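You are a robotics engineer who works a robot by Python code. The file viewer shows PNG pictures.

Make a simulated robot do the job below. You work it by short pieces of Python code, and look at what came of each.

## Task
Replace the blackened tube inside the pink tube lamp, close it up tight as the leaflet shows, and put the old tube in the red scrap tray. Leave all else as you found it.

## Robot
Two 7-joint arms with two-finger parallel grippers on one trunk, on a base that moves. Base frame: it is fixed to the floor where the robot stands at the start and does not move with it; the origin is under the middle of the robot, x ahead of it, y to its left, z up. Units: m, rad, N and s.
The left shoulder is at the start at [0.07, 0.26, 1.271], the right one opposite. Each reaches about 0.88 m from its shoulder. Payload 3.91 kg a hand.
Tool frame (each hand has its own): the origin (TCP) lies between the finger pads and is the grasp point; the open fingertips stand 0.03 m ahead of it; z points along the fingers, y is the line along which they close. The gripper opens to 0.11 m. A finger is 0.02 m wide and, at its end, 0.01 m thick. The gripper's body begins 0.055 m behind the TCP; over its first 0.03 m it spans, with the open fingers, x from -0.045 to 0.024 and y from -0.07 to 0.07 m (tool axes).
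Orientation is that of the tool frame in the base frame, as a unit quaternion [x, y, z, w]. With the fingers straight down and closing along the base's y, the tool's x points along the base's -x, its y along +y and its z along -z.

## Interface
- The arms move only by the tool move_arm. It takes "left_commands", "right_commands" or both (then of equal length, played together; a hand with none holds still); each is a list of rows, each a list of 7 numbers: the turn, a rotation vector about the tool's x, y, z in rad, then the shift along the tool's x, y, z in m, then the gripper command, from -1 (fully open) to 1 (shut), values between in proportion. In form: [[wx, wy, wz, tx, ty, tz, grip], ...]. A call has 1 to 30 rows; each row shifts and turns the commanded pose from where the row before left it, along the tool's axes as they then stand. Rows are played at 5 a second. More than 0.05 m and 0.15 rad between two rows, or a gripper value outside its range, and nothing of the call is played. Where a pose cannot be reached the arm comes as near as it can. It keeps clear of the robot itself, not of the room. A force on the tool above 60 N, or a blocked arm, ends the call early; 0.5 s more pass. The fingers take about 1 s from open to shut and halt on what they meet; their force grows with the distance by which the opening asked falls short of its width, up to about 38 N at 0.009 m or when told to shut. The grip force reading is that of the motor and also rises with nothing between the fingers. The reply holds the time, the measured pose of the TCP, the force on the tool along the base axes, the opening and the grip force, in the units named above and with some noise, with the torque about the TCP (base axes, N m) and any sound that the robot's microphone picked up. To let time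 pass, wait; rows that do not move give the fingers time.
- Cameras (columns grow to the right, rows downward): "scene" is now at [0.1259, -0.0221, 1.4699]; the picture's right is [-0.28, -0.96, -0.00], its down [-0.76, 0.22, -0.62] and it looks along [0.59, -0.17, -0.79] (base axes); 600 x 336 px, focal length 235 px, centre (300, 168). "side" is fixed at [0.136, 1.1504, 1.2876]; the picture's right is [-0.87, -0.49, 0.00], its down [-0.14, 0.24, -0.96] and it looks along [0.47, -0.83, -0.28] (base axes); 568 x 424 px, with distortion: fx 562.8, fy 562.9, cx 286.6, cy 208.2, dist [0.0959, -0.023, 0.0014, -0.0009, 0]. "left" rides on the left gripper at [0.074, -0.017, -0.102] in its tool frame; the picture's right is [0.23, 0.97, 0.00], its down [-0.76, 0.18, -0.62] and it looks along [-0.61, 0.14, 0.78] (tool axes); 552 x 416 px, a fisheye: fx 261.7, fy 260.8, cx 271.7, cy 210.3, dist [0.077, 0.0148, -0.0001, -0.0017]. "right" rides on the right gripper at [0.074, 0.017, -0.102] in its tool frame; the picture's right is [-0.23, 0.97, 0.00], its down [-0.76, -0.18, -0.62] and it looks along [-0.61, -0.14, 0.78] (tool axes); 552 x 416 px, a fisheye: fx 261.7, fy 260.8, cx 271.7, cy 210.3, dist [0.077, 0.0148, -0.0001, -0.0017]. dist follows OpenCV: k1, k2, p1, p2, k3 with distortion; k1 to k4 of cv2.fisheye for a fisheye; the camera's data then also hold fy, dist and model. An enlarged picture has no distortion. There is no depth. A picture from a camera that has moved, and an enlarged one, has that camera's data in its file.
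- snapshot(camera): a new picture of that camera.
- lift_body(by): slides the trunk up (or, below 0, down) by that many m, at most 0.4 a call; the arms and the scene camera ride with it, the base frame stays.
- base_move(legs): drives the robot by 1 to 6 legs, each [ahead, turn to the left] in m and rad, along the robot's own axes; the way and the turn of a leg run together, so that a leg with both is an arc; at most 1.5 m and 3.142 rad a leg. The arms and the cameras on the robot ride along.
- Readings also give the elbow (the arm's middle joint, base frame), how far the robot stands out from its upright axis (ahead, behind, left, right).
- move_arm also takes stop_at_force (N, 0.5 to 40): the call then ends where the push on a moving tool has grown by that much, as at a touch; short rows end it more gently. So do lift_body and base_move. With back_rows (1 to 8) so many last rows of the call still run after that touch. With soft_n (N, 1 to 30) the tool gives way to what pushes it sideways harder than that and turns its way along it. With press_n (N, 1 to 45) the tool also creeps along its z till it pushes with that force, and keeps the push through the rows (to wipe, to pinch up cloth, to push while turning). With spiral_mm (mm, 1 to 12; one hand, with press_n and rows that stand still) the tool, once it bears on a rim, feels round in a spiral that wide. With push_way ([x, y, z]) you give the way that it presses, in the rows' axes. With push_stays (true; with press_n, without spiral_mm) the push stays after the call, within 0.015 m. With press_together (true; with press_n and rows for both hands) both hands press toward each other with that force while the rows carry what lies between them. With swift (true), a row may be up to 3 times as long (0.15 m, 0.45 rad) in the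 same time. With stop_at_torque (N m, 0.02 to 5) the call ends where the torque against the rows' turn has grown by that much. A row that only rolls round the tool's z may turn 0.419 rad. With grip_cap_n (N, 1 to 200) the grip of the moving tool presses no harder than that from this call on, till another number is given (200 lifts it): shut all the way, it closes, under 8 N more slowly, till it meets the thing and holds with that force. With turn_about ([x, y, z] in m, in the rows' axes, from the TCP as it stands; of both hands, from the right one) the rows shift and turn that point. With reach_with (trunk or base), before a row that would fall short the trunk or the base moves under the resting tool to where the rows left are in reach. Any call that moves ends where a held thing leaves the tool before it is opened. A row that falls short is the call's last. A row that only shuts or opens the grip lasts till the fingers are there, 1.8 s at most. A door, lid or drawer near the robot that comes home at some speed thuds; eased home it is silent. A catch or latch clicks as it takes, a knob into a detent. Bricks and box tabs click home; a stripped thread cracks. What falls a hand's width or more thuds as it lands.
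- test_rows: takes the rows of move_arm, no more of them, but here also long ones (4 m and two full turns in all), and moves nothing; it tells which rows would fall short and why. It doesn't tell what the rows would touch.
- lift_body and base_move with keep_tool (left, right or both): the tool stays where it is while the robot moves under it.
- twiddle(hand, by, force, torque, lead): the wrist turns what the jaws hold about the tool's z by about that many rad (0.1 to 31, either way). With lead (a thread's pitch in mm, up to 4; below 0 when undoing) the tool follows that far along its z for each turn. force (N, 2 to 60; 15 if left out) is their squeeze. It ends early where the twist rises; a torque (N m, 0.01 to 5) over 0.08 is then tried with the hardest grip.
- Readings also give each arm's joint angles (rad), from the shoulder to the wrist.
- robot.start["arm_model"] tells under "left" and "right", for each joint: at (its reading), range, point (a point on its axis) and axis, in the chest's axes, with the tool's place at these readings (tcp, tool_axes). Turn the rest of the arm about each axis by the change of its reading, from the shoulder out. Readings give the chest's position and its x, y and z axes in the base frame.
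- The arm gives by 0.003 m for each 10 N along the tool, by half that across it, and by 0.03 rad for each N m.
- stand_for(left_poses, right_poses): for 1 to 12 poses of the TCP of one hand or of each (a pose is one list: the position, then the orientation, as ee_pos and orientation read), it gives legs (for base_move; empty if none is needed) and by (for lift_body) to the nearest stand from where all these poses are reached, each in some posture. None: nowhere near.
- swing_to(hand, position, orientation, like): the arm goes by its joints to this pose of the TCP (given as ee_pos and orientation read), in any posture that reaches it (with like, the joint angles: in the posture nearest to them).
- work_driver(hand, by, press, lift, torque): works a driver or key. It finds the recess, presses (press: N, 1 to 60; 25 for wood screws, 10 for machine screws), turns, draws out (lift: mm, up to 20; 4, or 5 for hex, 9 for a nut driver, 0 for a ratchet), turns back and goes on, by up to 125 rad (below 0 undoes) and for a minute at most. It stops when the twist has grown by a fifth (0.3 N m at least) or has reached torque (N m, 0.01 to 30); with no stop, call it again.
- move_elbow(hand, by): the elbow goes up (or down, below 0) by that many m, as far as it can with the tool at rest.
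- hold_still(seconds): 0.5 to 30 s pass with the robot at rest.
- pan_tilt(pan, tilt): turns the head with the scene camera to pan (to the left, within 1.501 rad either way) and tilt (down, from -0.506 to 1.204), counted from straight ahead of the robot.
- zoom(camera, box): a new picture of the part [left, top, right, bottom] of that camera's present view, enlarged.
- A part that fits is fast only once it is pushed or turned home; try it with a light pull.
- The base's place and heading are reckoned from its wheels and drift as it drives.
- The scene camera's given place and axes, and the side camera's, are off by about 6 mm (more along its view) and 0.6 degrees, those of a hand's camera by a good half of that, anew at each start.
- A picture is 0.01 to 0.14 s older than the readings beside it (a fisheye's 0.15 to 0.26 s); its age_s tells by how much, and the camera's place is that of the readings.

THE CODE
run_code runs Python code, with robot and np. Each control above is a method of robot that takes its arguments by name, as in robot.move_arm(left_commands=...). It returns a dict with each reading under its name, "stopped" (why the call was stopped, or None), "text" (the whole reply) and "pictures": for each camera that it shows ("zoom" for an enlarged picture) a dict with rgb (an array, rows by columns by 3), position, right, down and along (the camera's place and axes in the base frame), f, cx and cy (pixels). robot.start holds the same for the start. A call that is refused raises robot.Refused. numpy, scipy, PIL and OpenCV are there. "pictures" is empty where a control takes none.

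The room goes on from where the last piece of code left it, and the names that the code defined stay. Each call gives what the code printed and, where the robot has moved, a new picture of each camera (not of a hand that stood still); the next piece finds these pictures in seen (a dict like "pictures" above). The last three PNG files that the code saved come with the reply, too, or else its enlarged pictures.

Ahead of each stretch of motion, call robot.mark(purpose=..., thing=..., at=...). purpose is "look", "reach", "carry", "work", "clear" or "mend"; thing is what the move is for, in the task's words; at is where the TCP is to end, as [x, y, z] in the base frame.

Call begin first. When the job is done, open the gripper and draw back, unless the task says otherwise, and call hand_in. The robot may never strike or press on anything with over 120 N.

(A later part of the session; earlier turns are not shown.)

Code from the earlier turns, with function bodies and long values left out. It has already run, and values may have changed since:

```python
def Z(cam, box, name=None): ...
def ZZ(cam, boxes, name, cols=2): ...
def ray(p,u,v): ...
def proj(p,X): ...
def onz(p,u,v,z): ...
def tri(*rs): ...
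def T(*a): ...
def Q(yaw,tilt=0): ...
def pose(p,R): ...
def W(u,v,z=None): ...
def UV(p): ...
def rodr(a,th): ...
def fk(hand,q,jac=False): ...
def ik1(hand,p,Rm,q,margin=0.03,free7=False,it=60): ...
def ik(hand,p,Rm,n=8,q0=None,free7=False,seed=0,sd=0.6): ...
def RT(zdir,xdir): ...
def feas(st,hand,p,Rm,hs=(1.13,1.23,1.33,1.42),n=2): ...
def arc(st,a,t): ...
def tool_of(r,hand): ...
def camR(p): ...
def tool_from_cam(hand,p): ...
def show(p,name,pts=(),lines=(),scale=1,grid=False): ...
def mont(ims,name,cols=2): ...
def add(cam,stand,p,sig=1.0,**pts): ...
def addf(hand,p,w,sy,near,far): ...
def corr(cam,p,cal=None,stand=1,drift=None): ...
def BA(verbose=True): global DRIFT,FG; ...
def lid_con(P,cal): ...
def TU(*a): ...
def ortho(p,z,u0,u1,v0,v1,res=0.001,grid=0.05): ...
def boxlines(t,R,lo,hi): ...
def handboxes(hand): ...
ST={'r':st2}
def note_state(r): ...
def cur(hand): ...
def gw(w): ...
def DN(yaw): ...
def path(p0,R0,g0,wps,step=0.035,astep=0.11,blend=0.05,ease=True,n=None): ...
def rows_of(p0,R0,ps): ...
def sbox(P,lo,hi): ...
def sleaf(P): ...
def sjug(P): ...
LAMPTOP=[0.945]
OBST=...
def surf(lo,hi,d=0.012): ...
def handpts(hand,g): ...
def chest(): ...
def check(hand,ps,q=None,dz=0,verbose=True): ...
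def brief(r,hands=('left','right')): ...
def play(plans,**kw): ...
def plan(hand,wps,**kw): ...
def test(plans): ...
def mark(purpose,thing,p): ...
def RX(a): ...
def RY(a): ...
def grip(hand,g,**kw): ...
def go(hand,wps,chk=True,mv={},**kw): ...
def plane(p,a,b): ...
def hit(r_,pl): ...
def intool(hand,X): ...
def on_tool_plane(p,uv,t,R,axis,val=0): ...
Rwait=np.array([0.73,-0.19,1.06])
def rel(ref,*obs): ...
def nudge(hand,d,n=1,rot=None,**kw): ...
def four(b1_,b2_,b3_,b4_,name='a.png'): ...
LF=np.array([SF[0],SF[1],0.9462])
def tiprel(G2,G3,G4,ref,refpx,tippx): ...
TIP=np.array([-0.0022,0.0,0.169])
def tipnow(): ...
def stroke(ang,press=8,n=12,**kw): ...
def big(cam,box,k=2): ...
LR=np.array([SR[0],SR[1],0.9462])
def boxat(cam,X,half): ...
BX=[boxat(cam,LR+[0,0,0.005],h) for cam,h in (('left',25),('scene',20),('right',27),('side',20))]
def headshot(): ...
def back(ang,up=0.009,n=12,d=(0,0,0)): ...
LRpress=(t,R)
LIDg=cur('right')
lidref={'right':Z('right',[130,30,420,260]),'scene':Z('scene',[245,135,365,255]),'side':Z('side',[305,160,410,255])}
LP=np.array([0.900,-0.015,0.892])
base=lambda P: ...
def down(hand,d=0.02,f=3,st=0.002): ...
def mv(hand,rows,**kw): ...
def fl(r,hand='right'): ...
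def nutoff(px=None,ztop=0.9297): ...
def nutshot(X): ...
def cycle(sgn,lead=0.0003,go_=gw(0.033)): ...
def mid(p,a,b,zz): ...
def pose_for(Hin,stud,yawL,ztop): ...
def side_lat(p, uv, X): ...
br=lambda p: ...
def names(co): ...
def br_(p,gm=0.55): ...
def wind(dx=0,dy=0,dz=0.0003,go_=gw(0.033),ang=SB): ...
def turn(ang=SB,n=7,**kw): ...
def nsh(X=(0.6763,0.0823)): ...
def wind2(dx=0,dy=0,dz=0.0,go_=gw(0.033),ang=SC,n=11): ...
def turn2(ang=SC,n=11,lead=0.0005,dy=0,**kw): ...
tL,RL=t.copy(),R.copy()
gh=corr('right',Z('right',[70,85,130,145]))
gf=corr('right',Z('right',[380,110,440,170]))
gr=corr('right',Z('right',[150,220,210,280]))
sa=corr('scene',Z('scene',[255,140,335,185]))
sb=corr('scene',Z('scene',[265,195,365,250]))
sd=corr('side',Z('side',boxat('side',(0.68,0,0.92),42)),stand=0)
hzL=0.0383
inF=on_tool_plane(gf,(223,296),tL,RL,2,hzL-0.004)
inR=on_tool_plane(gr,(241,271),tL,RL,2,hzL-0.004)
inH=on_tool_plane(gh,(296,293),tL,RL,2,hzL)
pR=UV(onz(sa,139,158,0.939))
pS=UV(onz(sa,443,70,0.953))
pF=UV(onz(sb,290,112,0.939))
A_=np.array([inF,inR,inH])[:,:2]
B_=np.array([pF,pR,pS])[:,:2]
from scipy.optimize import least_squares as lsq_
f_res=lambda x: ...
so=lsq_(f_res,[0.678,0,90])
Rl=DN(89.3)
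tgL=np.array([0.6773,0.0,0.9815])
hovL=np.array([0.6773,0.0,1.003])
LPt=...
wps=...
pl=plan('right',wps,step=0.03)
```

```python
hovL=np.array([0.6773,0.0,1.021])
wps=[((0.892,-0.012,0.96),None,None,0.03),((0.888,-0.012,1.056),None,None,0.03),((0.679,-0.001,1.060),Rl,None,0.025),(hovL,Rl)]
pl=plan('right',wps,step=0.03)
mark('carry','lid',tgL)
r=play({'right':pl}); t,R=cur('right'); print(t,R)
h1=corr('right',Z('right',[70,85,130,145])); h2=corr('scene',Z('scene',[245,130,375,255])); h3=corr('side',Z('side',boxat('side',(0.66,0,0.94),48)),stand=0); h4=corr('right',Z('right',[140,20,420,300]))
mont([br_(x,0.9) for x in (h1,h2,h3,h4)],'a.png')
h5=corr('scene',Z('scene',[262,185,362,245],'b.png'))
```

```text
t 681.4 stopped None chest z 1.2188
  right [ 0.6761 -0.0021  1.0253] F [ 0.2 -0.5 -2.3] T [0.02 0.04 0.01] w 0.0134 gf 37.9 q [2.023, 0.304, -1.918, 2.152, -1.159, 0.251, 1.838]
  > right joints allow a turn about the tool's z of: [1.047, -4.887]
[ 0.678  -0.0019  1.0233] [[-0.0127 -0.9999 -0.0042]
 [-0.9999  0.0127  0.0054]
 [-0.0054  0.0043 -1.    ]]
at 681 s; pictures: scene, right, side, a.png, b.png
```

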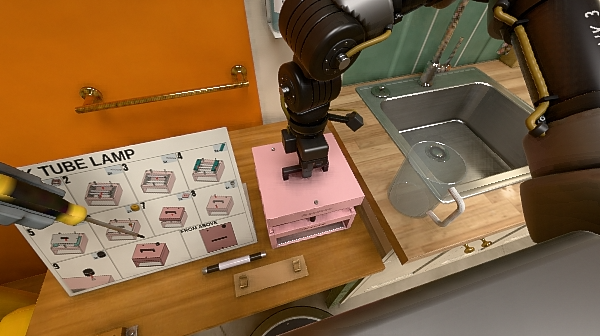

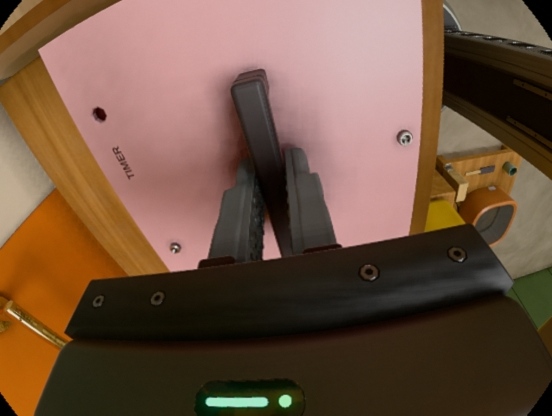

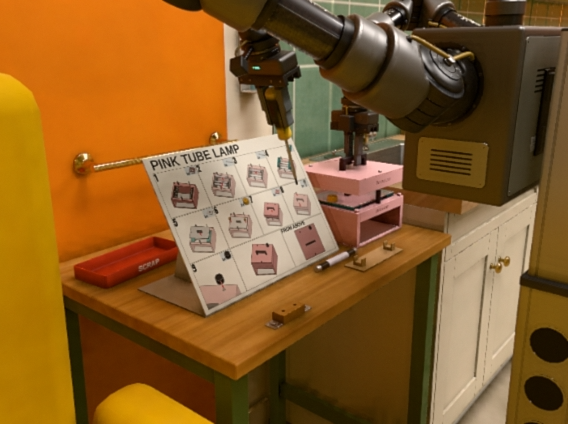

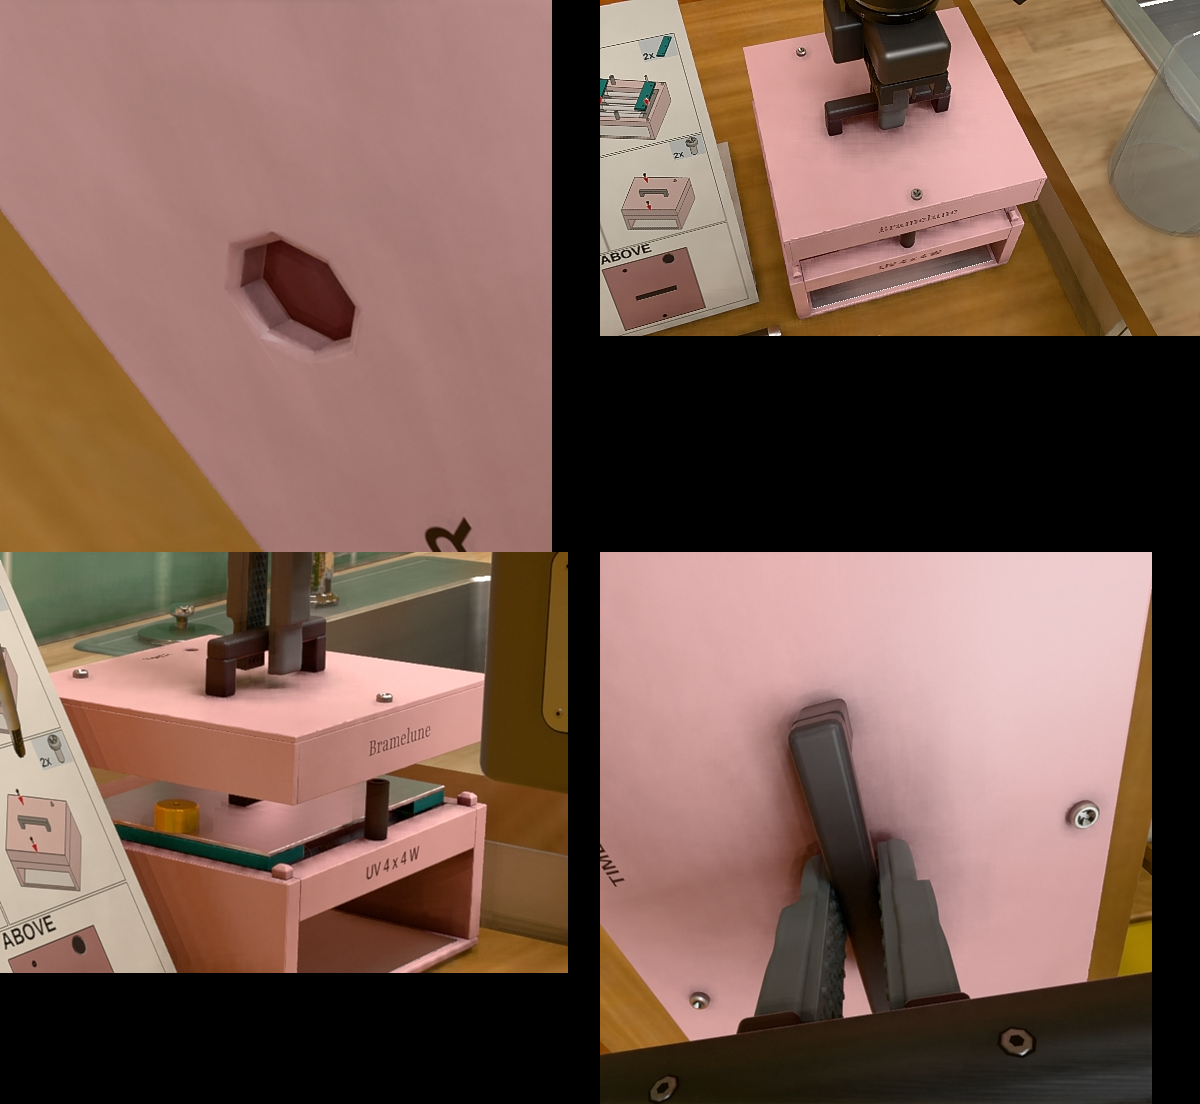

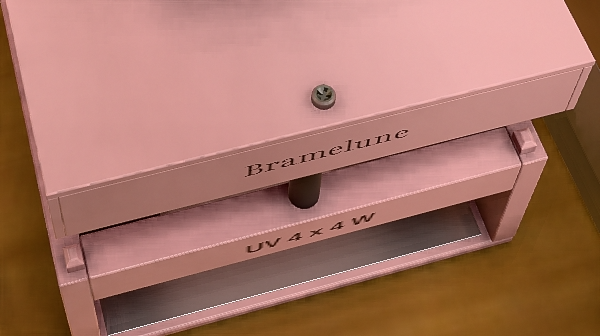

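```python
print('front screw',TU((h5,323,93),(h3,384.5,144)),'rear',TU((h2,201,50),(h3,81,120)))
print('lid corner bottom',TU((h5,57,238),(h3,297,252)),'top',TU((h5,45,195),(h3,297,187)),'body corner',TU((h5,61,283),(h3,293,328)))
print('post side',side_lat(h3,(378,230),(0.5998,0.0005,0.939)),'screw',side_lat(h3,(384.5,144),(0.5998,0.0005,0.989)))
print('hole side',side_lat(h3,(191.5,97.5),(0.7679,-0.0567,0.985)),'shaft earlier',side_lat(sd,(208.5,106),(0.7679,-0.0567,0.953)))
print('lid FR top',UV(onz(h5,594,61,0.985)),'FL top',UV(onz(h5,45,195,0.985)),'body FR',UV(onz(h5,547,156,0.906)),'FL',UV(onz(h5,61,283,0.906)))
print('RL top',UV(onz(h2,143,46,0.985)),'RR',UV(onz(h2,359,8,0.985)))
```

```text
front screw (array([ 0.601 , -0.004 ,  0.9866]), [0.0001, 0.0001]) rear (array([0.7699, 0.0495, 0.9858]), [0.0, 0.0])
lid corner bottom (array([0.5894, 0.1016, 0.9493]), [0.0002, 0.0002]) top (array([0.5906, 0.1021, 0.984 ]), [0.0002, 0.0002]) body corner (array([0.5886, 0.1043, 0.9088]), [0.0004, 0.0004])
post side (-0.0001, array([-0.87, -0.5 ,  0.  ])) screw (0.0012, array([-0.87, -0.5 ,  0.  ]))
hole side (0.0016, array([-0.83, -0.56,  0.  ])) shaft earlier (-0.0002, array([-0.83, -0.56,  0.  ]))
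lid FR top [ 0.5864 -0.1067  0.985 ] FL top [0.5903 0.1022 0.985 ] body FR [ 0.5874 -0.1047  0.906 ] FL [0.5902 0.1045 0.906 ]
RL top [0.7901 0.0993 0.985 ] RR [ 0.782  -0.1087  0.985 ]
at 681 s; pictures: none, as the robot has not moved
```

```python
t,R=cur('right')
rows=[[0,0,0,*(R.T@np.array([-0.0003,0.0029,-0.002])),1]]+[[0,0,0,*(R.T@np.array([0,0,-0.004])),1]]*6
r=mv('right',rows,stop_at_force=3.5); fl(r); t,R=cur('right'); print(t, UV(np.array(r['right_ee_pos'])))
h1=corr('right',Z('right',[70,85,130,145])); h5=corr('scene',Z('scene',[262,185,362,245])); h3=corr('side',Z('side',boxat('side',(0.66,0,0.93),40)),stand=0); h2=corr('scene',Z('scene',[255,135,335,180]))
mont([br_(x,0.9) for x in (h1,h5,h3,h2)],'a.png')
```

```text
z 0.9948 F [ 1.  -0.5 -1.7] T [-0.04 -0.04  0.01] w 0.0134 gf 37.8 None 
[0.6756 0.0009 0.9948] [0.6764 0.0015 0.9971]
at 683 s; pictures: scene, right, side, a.png
```

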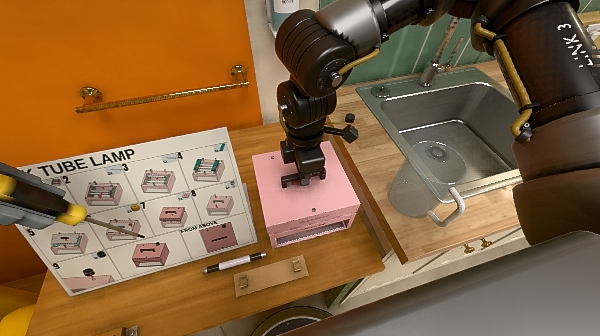

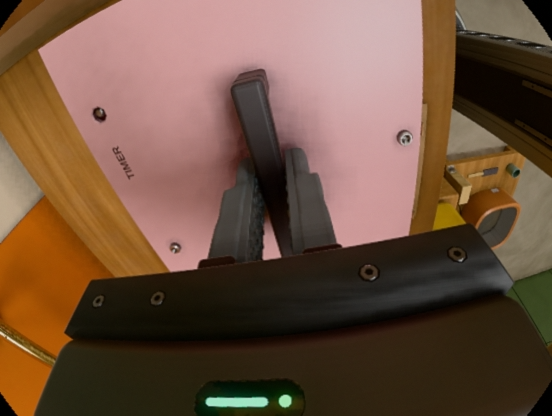

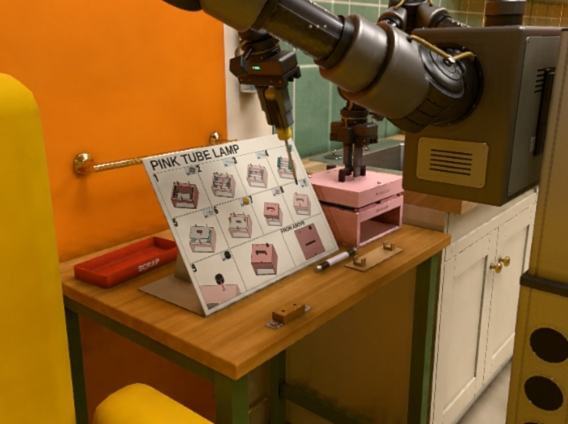

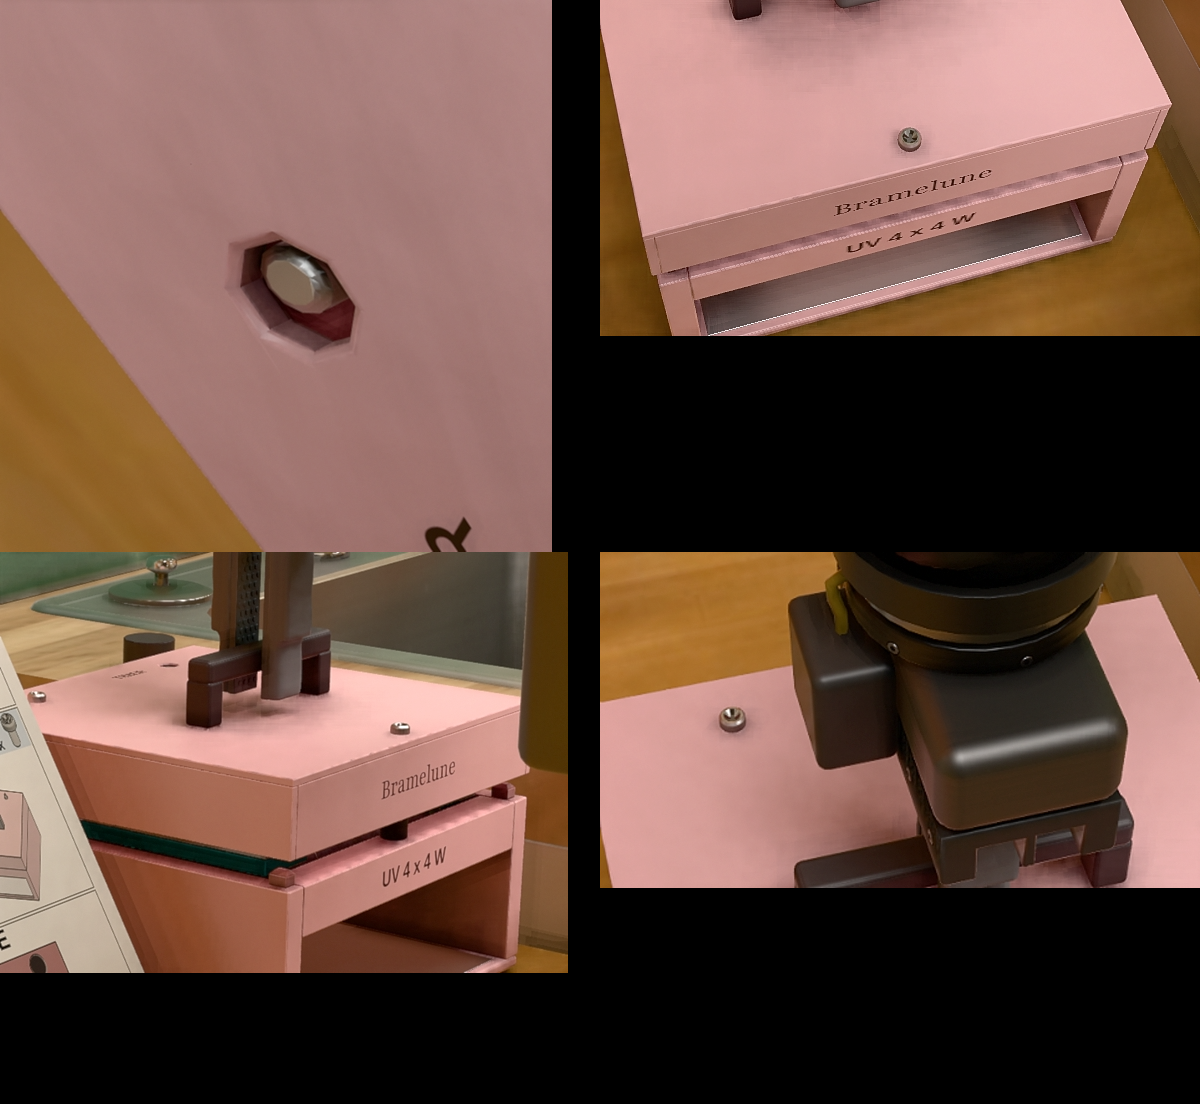

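```python
t,R=cur('right'); zl=0.9568
print('hole',UV(onz(h1,294,293,zl)),'shaft',UV(onz(h1,289,282,0.953)))
print('front screw',TU((h5,309,136),(h3,401,174)),'rear',TU((h2,133,164),(h3,37,143)))
print('lid corner',TU((h5,54,275),(h3,290,312)),'body corner',TU((h5,61,283),(h3,289,338)))
print('side: post',side_lat(h3,(394.5,280),(0.5998,0.0005,0.91)),'screw',side_lat(h3,(401,174),(0.5998,0.0005,0.96)))
print('lid FR',UV(onz(h5,571,103,zl)),'FL',UV(onz(h5,43,237,zl)),'body FR',UV(onz(h5,547,156,0.906)),'FL',UV(onz(h5,61,283,0.906)))
```

```text
hole [ 0.7647 -0.0556  0.9568] shaft [ 0.7675 -0.0562  0.953 ]
front screw (array([0.5986, 0.0009, 0.96  ]), [0.0001, 0.0001]) rear (array([0.7678, 0.054 , 0.9586]), [0.0003, 0.0003])
lid corner (array([0.5891, 0.1065, 0.9195]), [0.0004, 0.0004]) body corner (array([0.5903, 0.1047, 0.9071]), [0.0004, 0.0004])
side: post (0.0003, array([-0.87, -0.5 ,  0.  ])) screw (0.001, array([-0.87, -0.5 ,  0.  ]))
lid FR [ 0.5853 -0.1029  0.9568] FL [0.5883 0.1066 0.9568] body FR [ 0.5876 -0.1045  0.906 ] FL [0.5904 0.1046 0.906 ]
at 683 s; pictures: none, as the robot has not moved
```

```python
t,R=cur('right')
rows=[[0,0,0,*(R.T@np.array([0.0014,-0.0009,-0.001])),1]]+[[0,0,0,*(R.T@np.array([0,0,-0.002])),1]]*9
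r=mv('right',rows,stop_at_force=6); fl(r); t,R=cur('right'); print(t, UV(np.array(r['right_ee_pos'])))
h1=corr('right',Z('right',[70,85,130,145])); h5=corr('scene',Z('scene',[262,185,362,245])); h3=corr('side',Z('side',boxat('side',(0.66,0,0.93),40)),stand=0); h4=corr('right',Z('right',[140,20,420,300]))
mont([br_(x,0.9) for x in (h1,h5,h3,h4)],'a.png')
```

```text
z 0.9834 F [-0.8 -0.2 -1. ] T [-0.13  0.02  0.04] w 0.0134 gf 38.3 stopped in row 9 (right hand): the force on the tool changed by as much as was asked; the commanded pose now lies on the row's line, as far along as the tool got 
[0.6772 0.0012 0.9834] [0.6782 0.0014 0.9846]
at 686 s; pictures: scene, right, side, a.png
```

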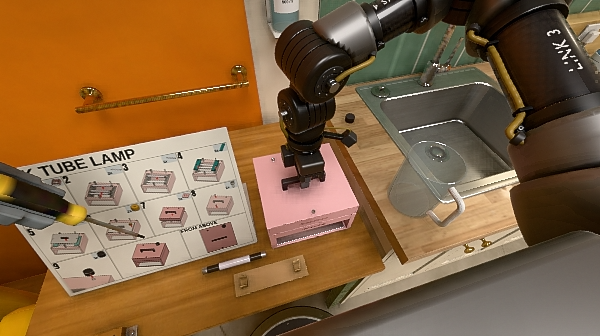

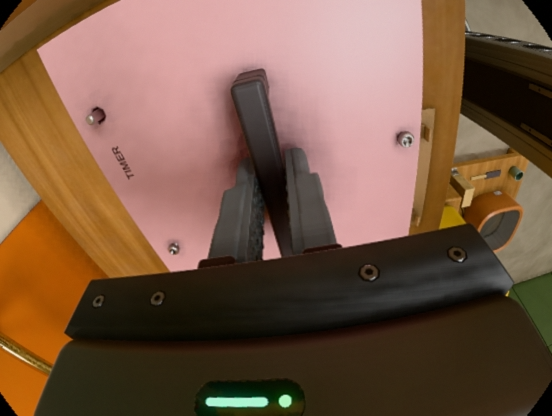

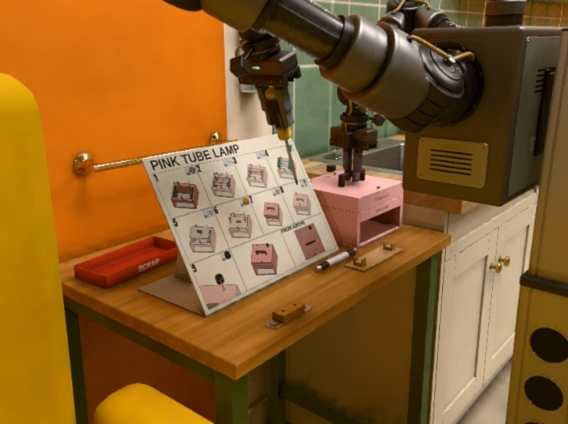

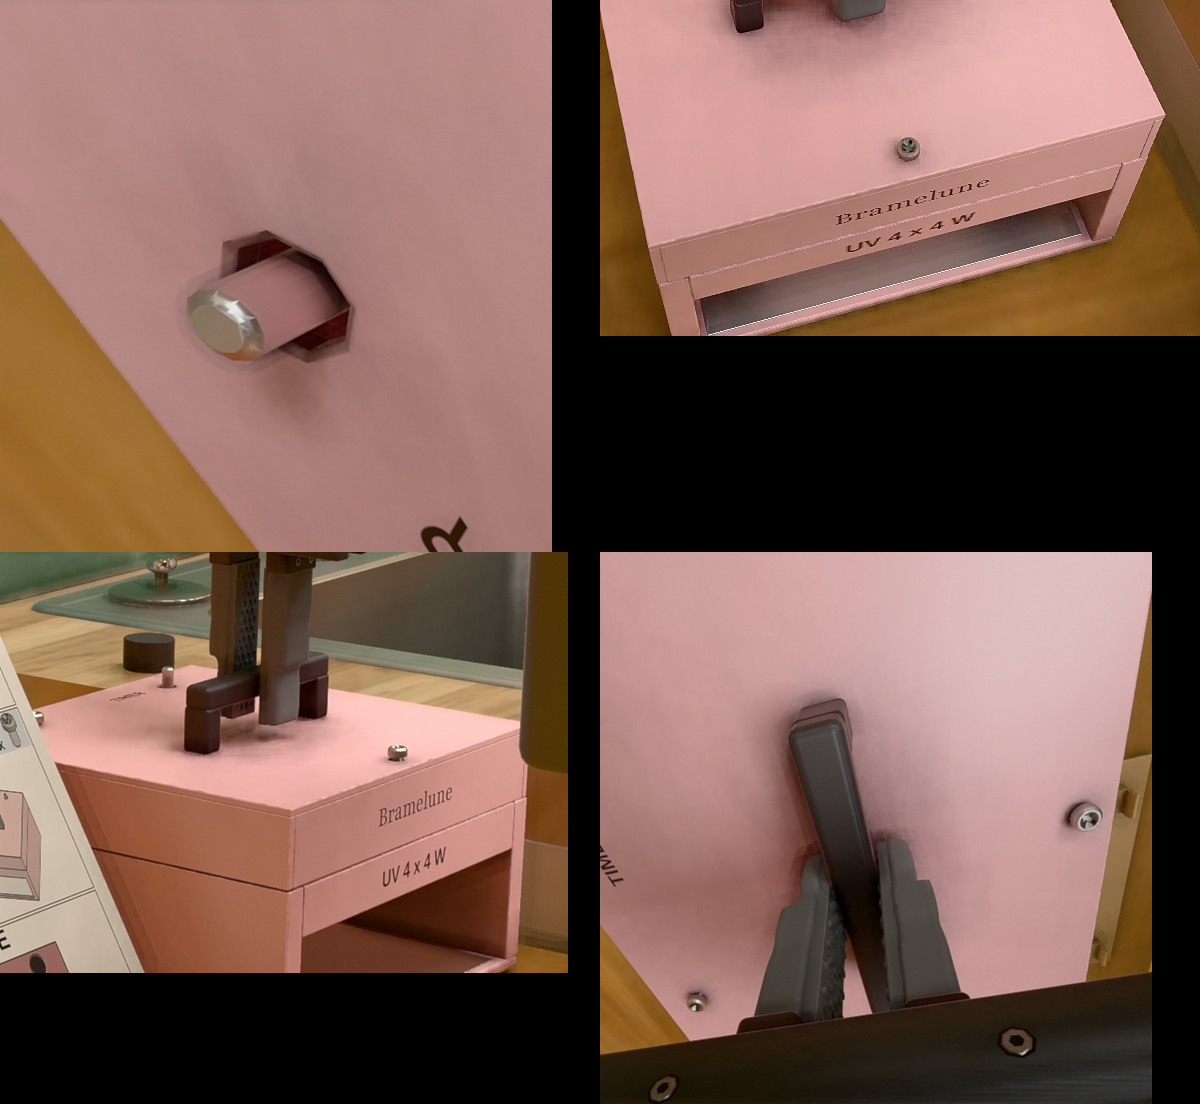

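```python
mark('work','lid',(0.6773,0.001,0.982))
r=mv('right',[[0,0,0,0,0,0,1]]*3,press_n=6); fl(r)
gf=corr('right',Z('right',[380,110,440,170])); gr=corr('right',Z('right',[150,220,210,280]))
mark('clear','lid',(0.73,-0.19,1.06))
r=mv('right',[[0,0,0,0,0,0,gw(0.034)]]); fl(r)
LAMPTOP[0]=0.945
t,R=cur('right'); print(type(Rwait),Rwait if not isinstance(Rwait,tuple) else Rwait[0])
Rw=RX(30)@DN(90)
wps=[((t[0],t[1],1.035),None,None,0.025),((0.73,-0.19,1.06),Rw)]
pl=plan('right',wps,step=0.035); check('right',pl[2])
r=play({'right':pl}); print(cur('right'))
q1=corr('scene',Z('scene',[295,192,335,232])); q2=corr('side',Z('side',boxat('side',(0.6,0,0.946),10)),stand=0); q3=corr('scene',Z('scene',[255,140,295,180])); q4=corr('side',Z('side',boxat('side',(0.66,0,0.93),44)),stand=0)
mont([br_(x,1) for x in (q1,q2,q3,q4)],'a.png')
q5=corr('right',Z('right',boxat('right',(0.6,0,0.946),20))); q6=corr('right',Z('right',boxat('right',(0.769,0.054,0.946),20)))
mont([br_(x,1) for x in (q5,q6,gf,gr)],'b.png')
print(BX,LF,LR,LRpress)
```

```text
z 0.9826 F [-0.3  0.9  1.1] T [-0.12  0.01  0.01] w 0.0134 gf 37.9 None 
z 0.9828 F [-0.3 -0.2 -0.8] T [-0.02  0.03  0.  ] w 0.0343 gf 0.1 None 
<class 'numpy.ndarray'> [ 0.73 -0.19  1.06]
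right 9 rows; ik fails [] q end [ 2.03  1.05 -1.96  1.96 -1.04  0.52  1.04] elbow [ 0.522 -0.457  1.303] near {('lamp', 'finger'): (0.02, 0)}
t 689.6 stopped None chest z 1.2214
  right [ 0.7283 -0.1915  1.0591] F [-0.5 -0.5  1.4] T [-0.04 -0.01 -0.04] w 0.0343 gf 0.1 q [1.995, 1.059, -1.925, 1.955, -1.059, 0.51, 1.023]
  > right joints allow a turn about the tool's z of: [1.92, -4.014]
(array([ 0.7297, -0.1923,  1.057 ]), array([[ 0.0026, -1.    ,  0.0006],
       [-0.8641, -0.002 ,  0.5034],
       [-0.5034, -0.0018, -0.8641]]))
[[248, 86, 298, 136], [252, 137, 292, 177], [244, 175, 298, 229], [289, 159, 329, 199]] [ 0.6    -0.001   0.9462] [0.7681 0.0538 0.9462] (array([0.7642, 0.055 , 1.1127]), array([[-0.9492,  0.3146,  0.006 ],
       [ 0.3147,  0.9492,  0.0024],
       [-0.005 ,  0.0042, -1.    ]]))
at 690 s; pictures: scene, right, side, a.png, b.png
```

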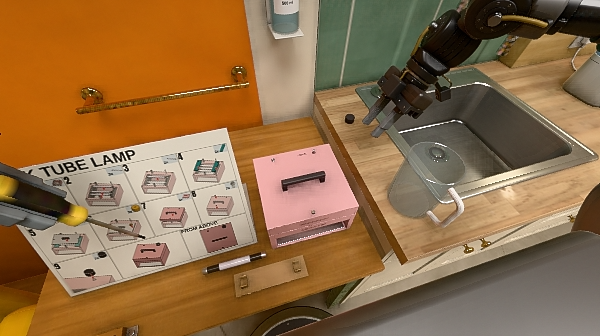

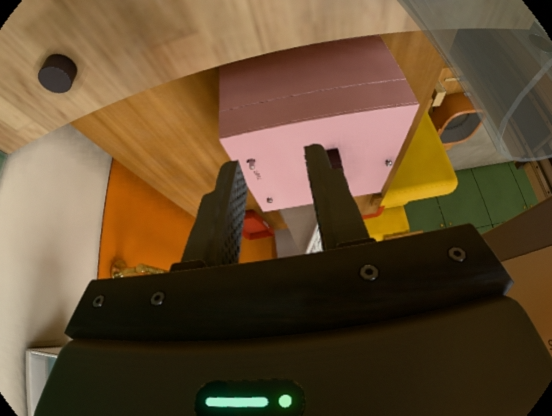

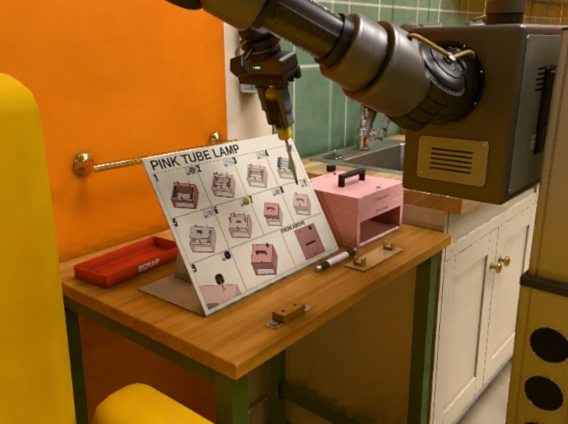

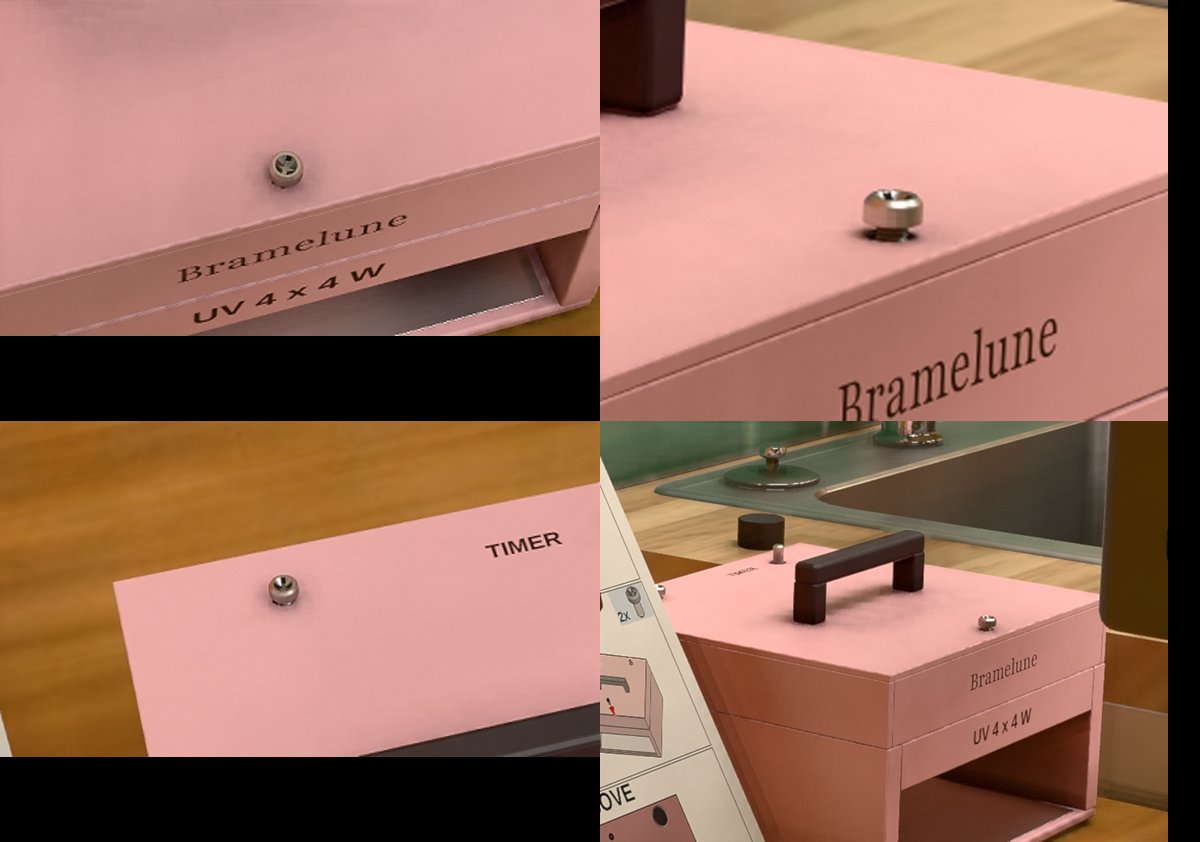

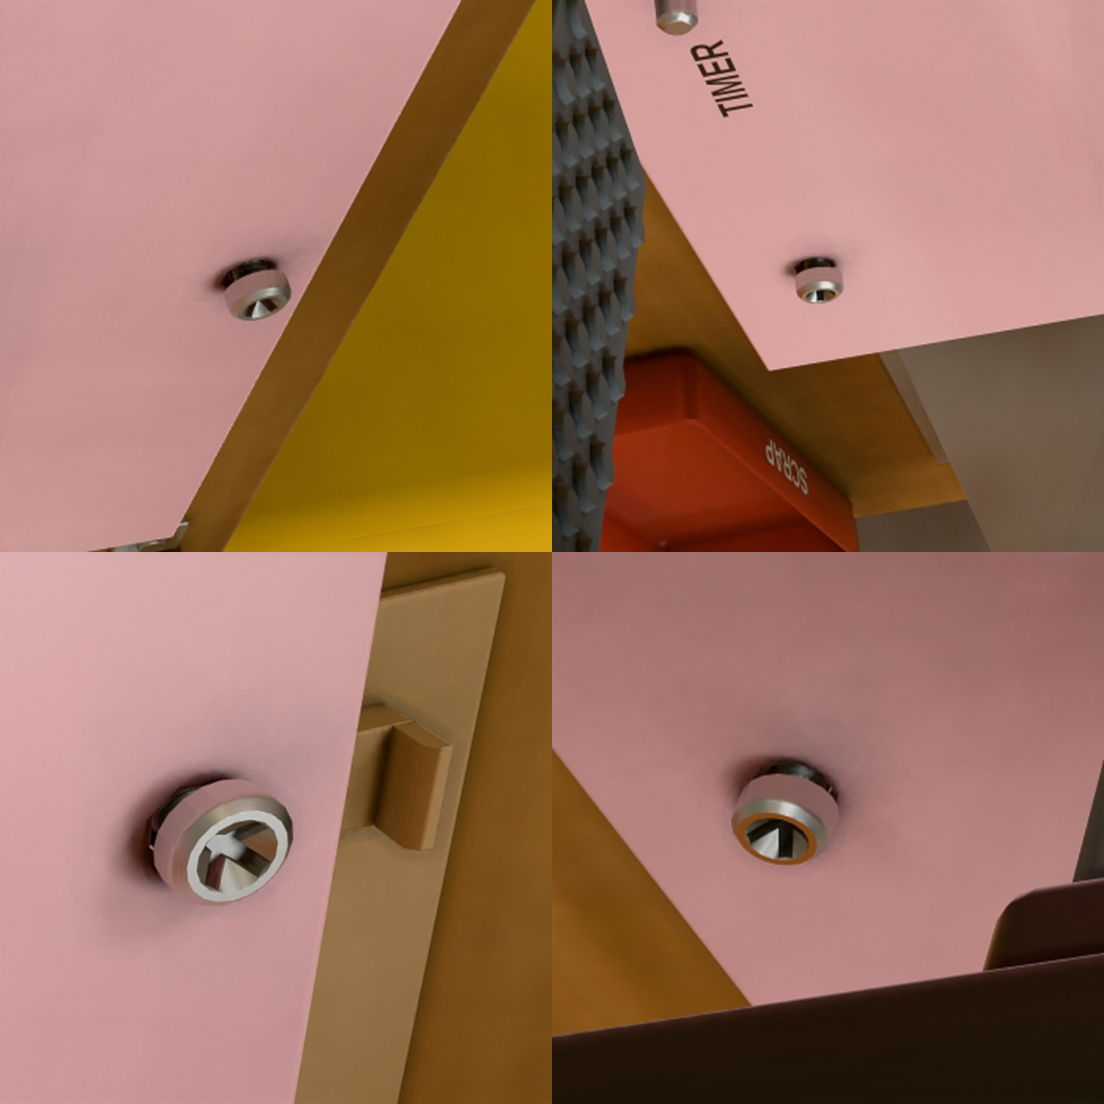

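```python
SF,e1=TU((q1,287,164),(q2,293,194),(q5,262,307)); SR_,e2=TU((q3,283,161),(q6,269,295),(q4,61,167)); print(SF,e1,SR_,e2)
SF=np.array([SF[0],SF[1],0.9485]); 
Rd=DN(-49); tipH=SF+[0,0,0.007]; Pd=tipH-Rd@TIP
t,R=cur('left')
wps=[((0.602,0.12,1.175),DN(-60),None,0.06),(Pd+[0,0.003,0.04],Rd,None,0.02),(Pd,Rd)]
pl=plan('left',wps,step=0.035); qe=check('left',pl[2]); print(np.array([p_+R_@TIP for p_,R_,_ in pl[2]]).round(3))
test({'left':pl})
```

```text
[ 0.6007 -0.0001  0.9492] [0.001, 0.0007, 0.0012] [0.7696 0.0525 0.9489] [0.0009, 0.0008, 0.0014]
left 14 rows; ik fails [] q end [ 2.3  -0.27 -1.73  1.76 -1.04  0.62  2.86] elbow [0.591 0.245 1.456] near {}
[[ 0.602  0.3    1.012]
 [ 0.603  0.281  1.011]
 [ 0.605  0.255  1.009]
 [ 0.606  0.23   1.008]
 [ 0.606  0.205  1.007]
 [ 0.606  0.181  1.006]
 [ 0.605  0.156  1.006]
 [ 0.604  0.129  1.005]
 [ 0.603  0.101  1.004]
 [ 0.602  0.07   1.002]
 [ 0.601  0.037  0.999]
 [ 0.601  0.007  0.99 ]
 [ 0.601  0.001  0.967]
 [ 0.601 -0.     0.956]]
every row is in reach
at 690 s; pictures: scene, side
```

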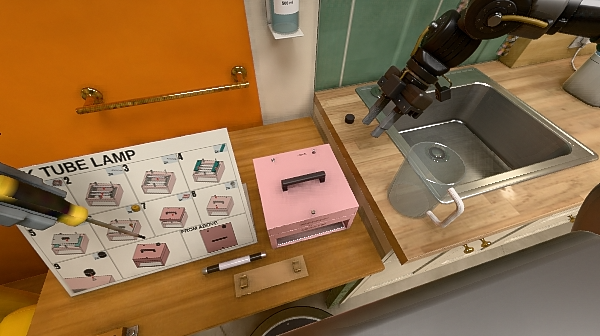

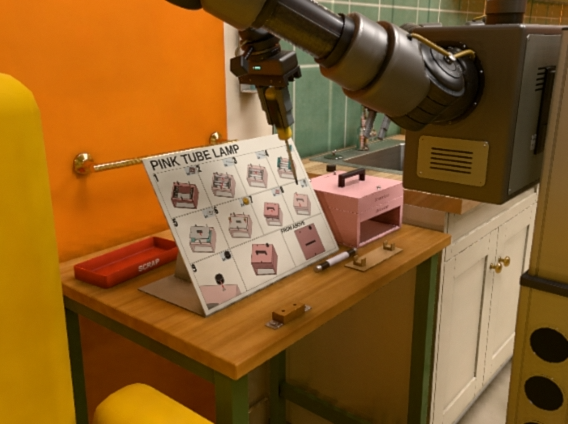

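```python
Rd=DN(-52); Pd=tipH-Rd@TIP
wps=[((0.602,0.12,1.175),DN(-62),None,0.06),(Pd+[0,0.003,0.04],Rd,None,0.02),(Pd,Rd)]
pl=plan('left',wps,step=0.035)
mark('reach','front lid screw',Pd)
r=play({'left':pl}); print(cur('left'),tipnow())
FB=([245,85,295,135],[295,185,335,225],boxat('right',(0.6,0,0.952),22),boxat('side',(0.6,0,0.953),12))
fa,fs,fr,fd=four(*FB)
```

```text
t 693.1 stopped None chest z 1.2196
  left [0.6012 0.0026 1.122 ] F [-0.   1.1 -0.3] T [ 0.    0.   -0.01] w 0.0285 gf 38.0 q [2.293, -0.274, -1.728, 1.756, -1.054, 0.606, 2.8]
  > left joints allow a turn about the tool's z of: [0.698, -0.175]
(array([0.5995, 0.0021, 1.1205]), array([[-0.6146,  0.7888,  0.0024],
       [ 0.7888,  0.6146, -0.0002],
       [-0.0016,  0.0017, -1.    ]])) [0.6012 0.0003 0.9515]
at 693 s; pictures: scene, left, side, a.png
```

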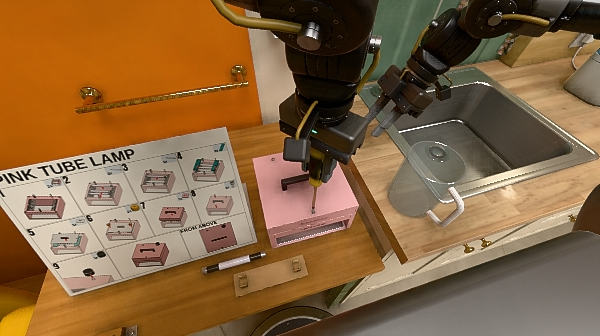

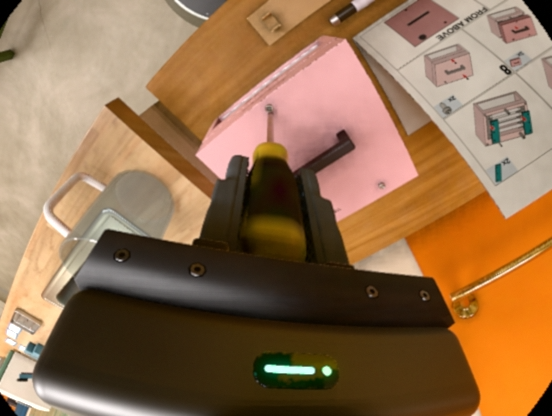

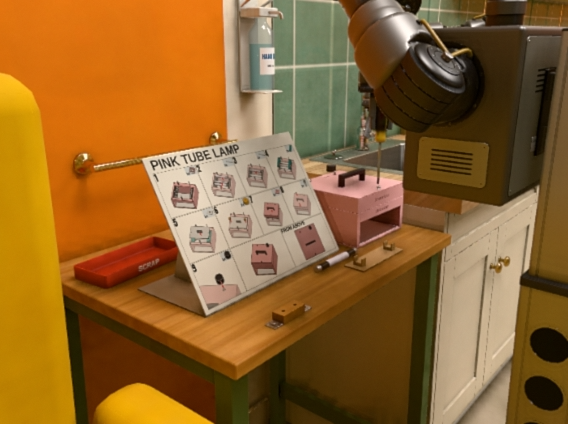

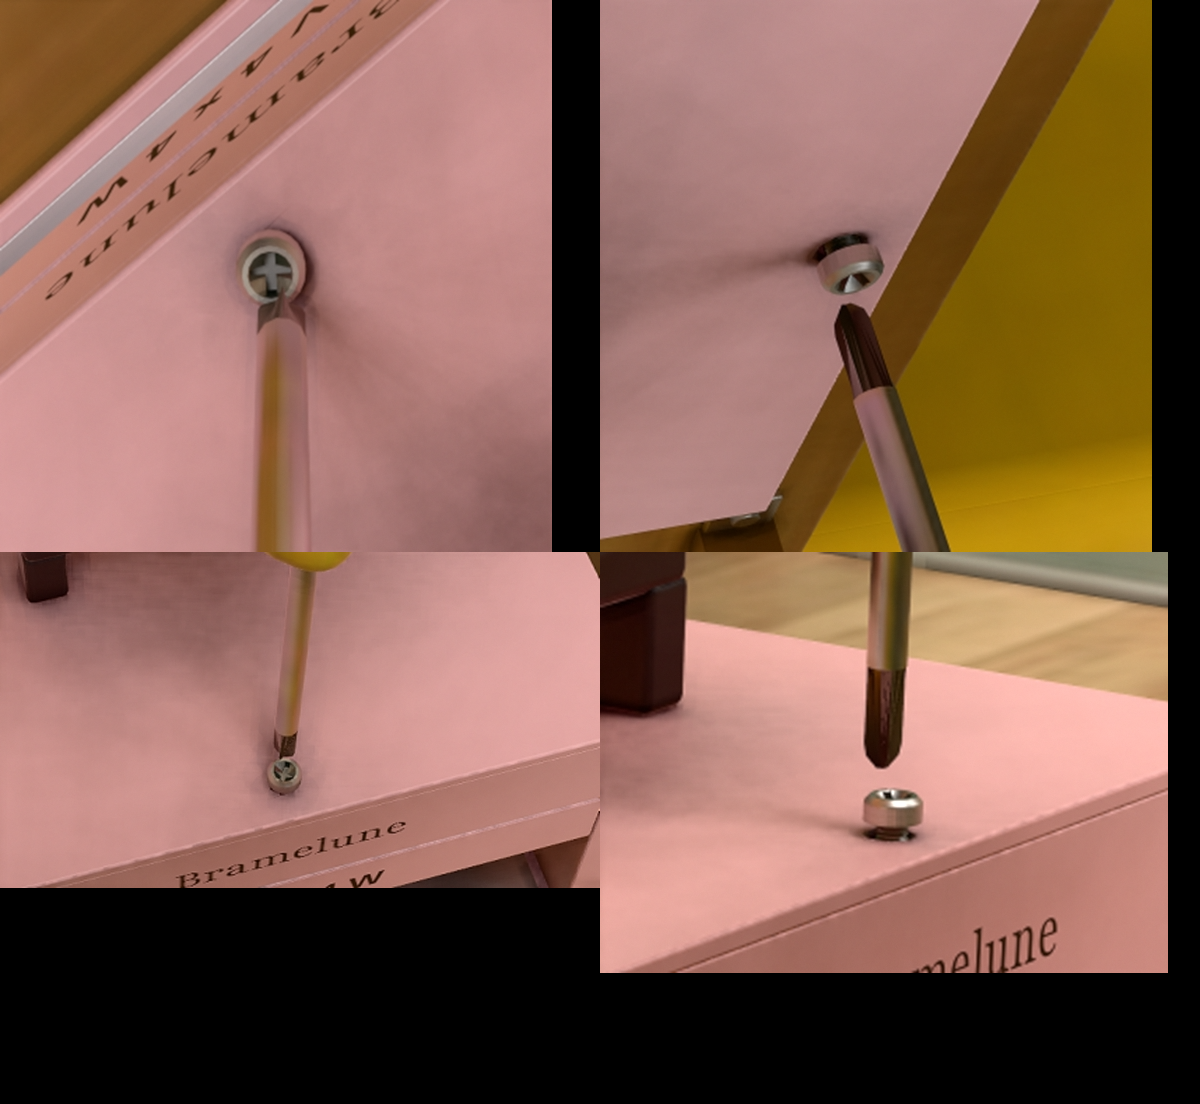

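```python
d_,e_=rel(SF,(fr,(253,282),(250,304)),(fd,(294,241),(281.5,215)),(fs,(285,220),(285,205))); print(d_,e_)
d2_,e2_=rel(SF,(fr,(253,282),(250,304)),(fd,(294,241),(281.5,215))); print(d2_,e2_)
z1=corr('left',Z('left',[260,98,280,120],'a.png'))
```

```text
[ 0.0021 -0.0004  0.0038] [0.0005, 0.0005, 0.0002]
[0.0018 0.0002 0.0037] [0.0004, 0.0004]
at 693 s; pictures: a.png
```

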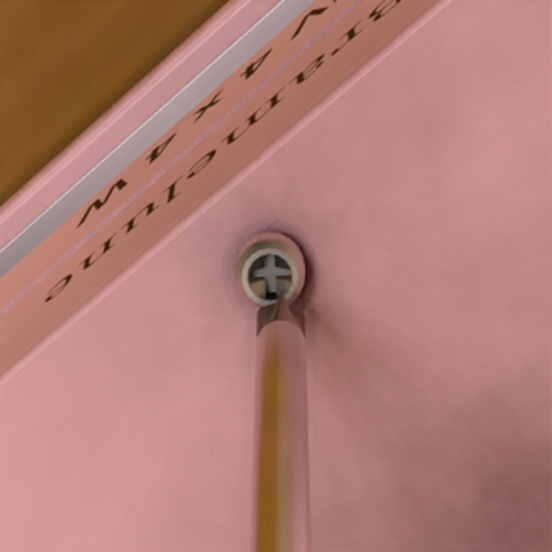

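```python
t,R=cur('left'); dd_=R.T@np.array([-0.0018,0.0,-0.001])
mark('work','front lid screw',t+[-0.0018,0,-0.007])
r=mv('left',[[0,0,0,*dd_,1],[0,0,0,0,0,0.002,1],[0,0,0,0,0,0.002,1],[0,0,0,0,0,0.002,1],[0,0,0,0,0,0.001,1]],stop_at_force=5); fl(r,'left'); print(tipnow())
fa,fs,fr,fd=four(*FB)
```

```text
z 1.1163 F [-1.3 -0.   1.8] T [-0.03  0.16 -0.01] w 0.0285 gf 37.9 None 
[ 0.5992 -0.0002  0.9473]
at 694 s; pictures: scene, left, side, a.png
```

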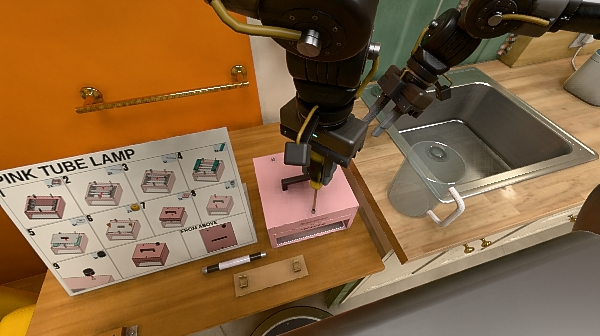

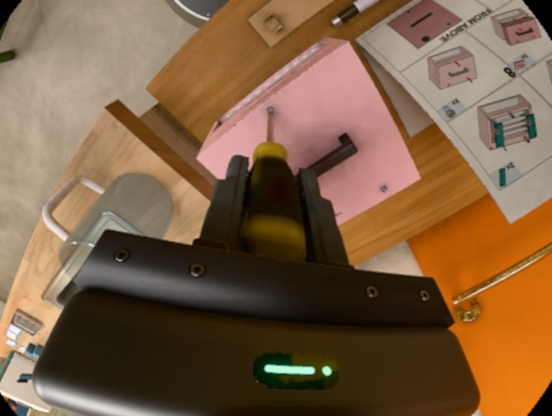

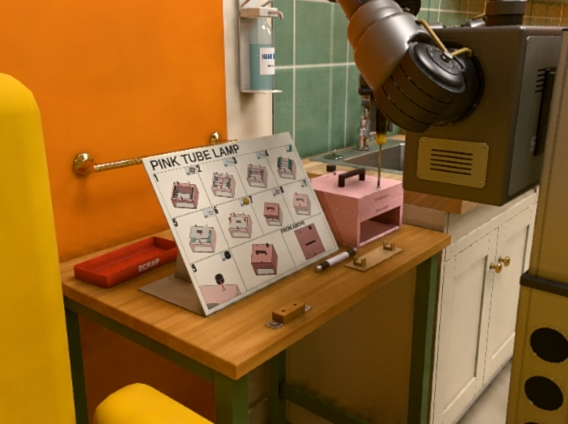

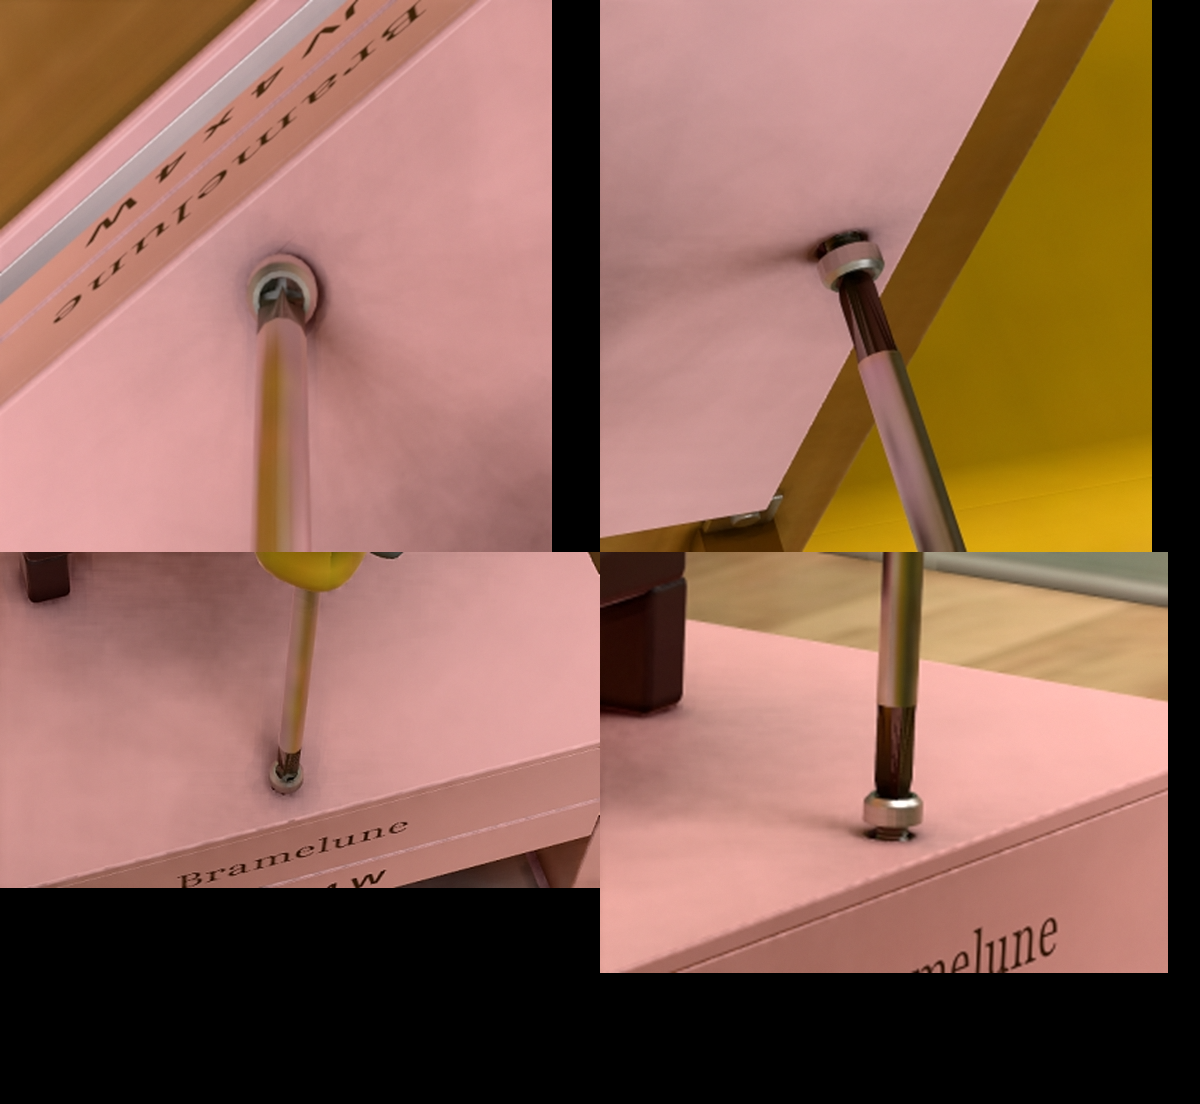

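```python
print(robot.test_rows(left_commands=[[0,0,4.712/12,0,0,0,1]]*12)['text'])
t,R=cur('left'); ps=[(t,R@rodr([0,0,1],a_),1) for a_ in np.linspace(0,4.712,13)]; check('left',ps)
print([l for l in ST['r']['text'].split('\n') if 'allow' in l], robot.start['arm_model']['left'])
```

```text
every row is in reach
left 13 rows; ik fails [] q end [ 2.67 -0.4  -2.18  1.83 -0.23  0.72 -1.62] elbow [0.493 0.207 1.514] near {}
["left joints allow a turn about the tool's z of: [0.698, -0.175]"] {'at': [1.88984, 0.1391, -1.87152, 1.17722, -1.45997, 0.38851, 2.58274], 'range': [[-1.15192, 2.96706], [-0.40143, 2.56563], [-2.56563, 2.56563], [0.03491, 2.51327], [-1.46608, 1.46608], [-2.00713, 2.00713], [-3.00197, 3.00197]], 'point': [[0.0697, 0.1879, 0.0001], [0.0697, 0.2603, 0.0001], [0.1765, 0.276, 0.0353], [0.4323, 0.2834, 0.1102], [0.5872, 0.1083, 0.0983], [0.6121, 0.1238, 0.0265], [0.6122, 0.1238, -0.0285]], 'axis': [[0.0, -1.0, 0.0001], [-0.3138, 0.0001, 0.9495], [-0.9403, -0.1387, -0.3108], [0.2608, 0.2933, -0.9198], [-0.7846, -0.4908, -0.3789], [-0.5303, 0.8478, -0.0002], [-0.0002, 0.0001, 1.0]], 'slides': [False, False, False, False, False, False, False], 'tcp': [0.6122, 0.1238, -0.1635], 'tool_axes': [[-1.0, -0.0001, -0.0002], [-0.0001, 1.0, -0.0001], [0.0002, -0.0001, -1.0]]}
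at 694 s; pictures: scene, side
```

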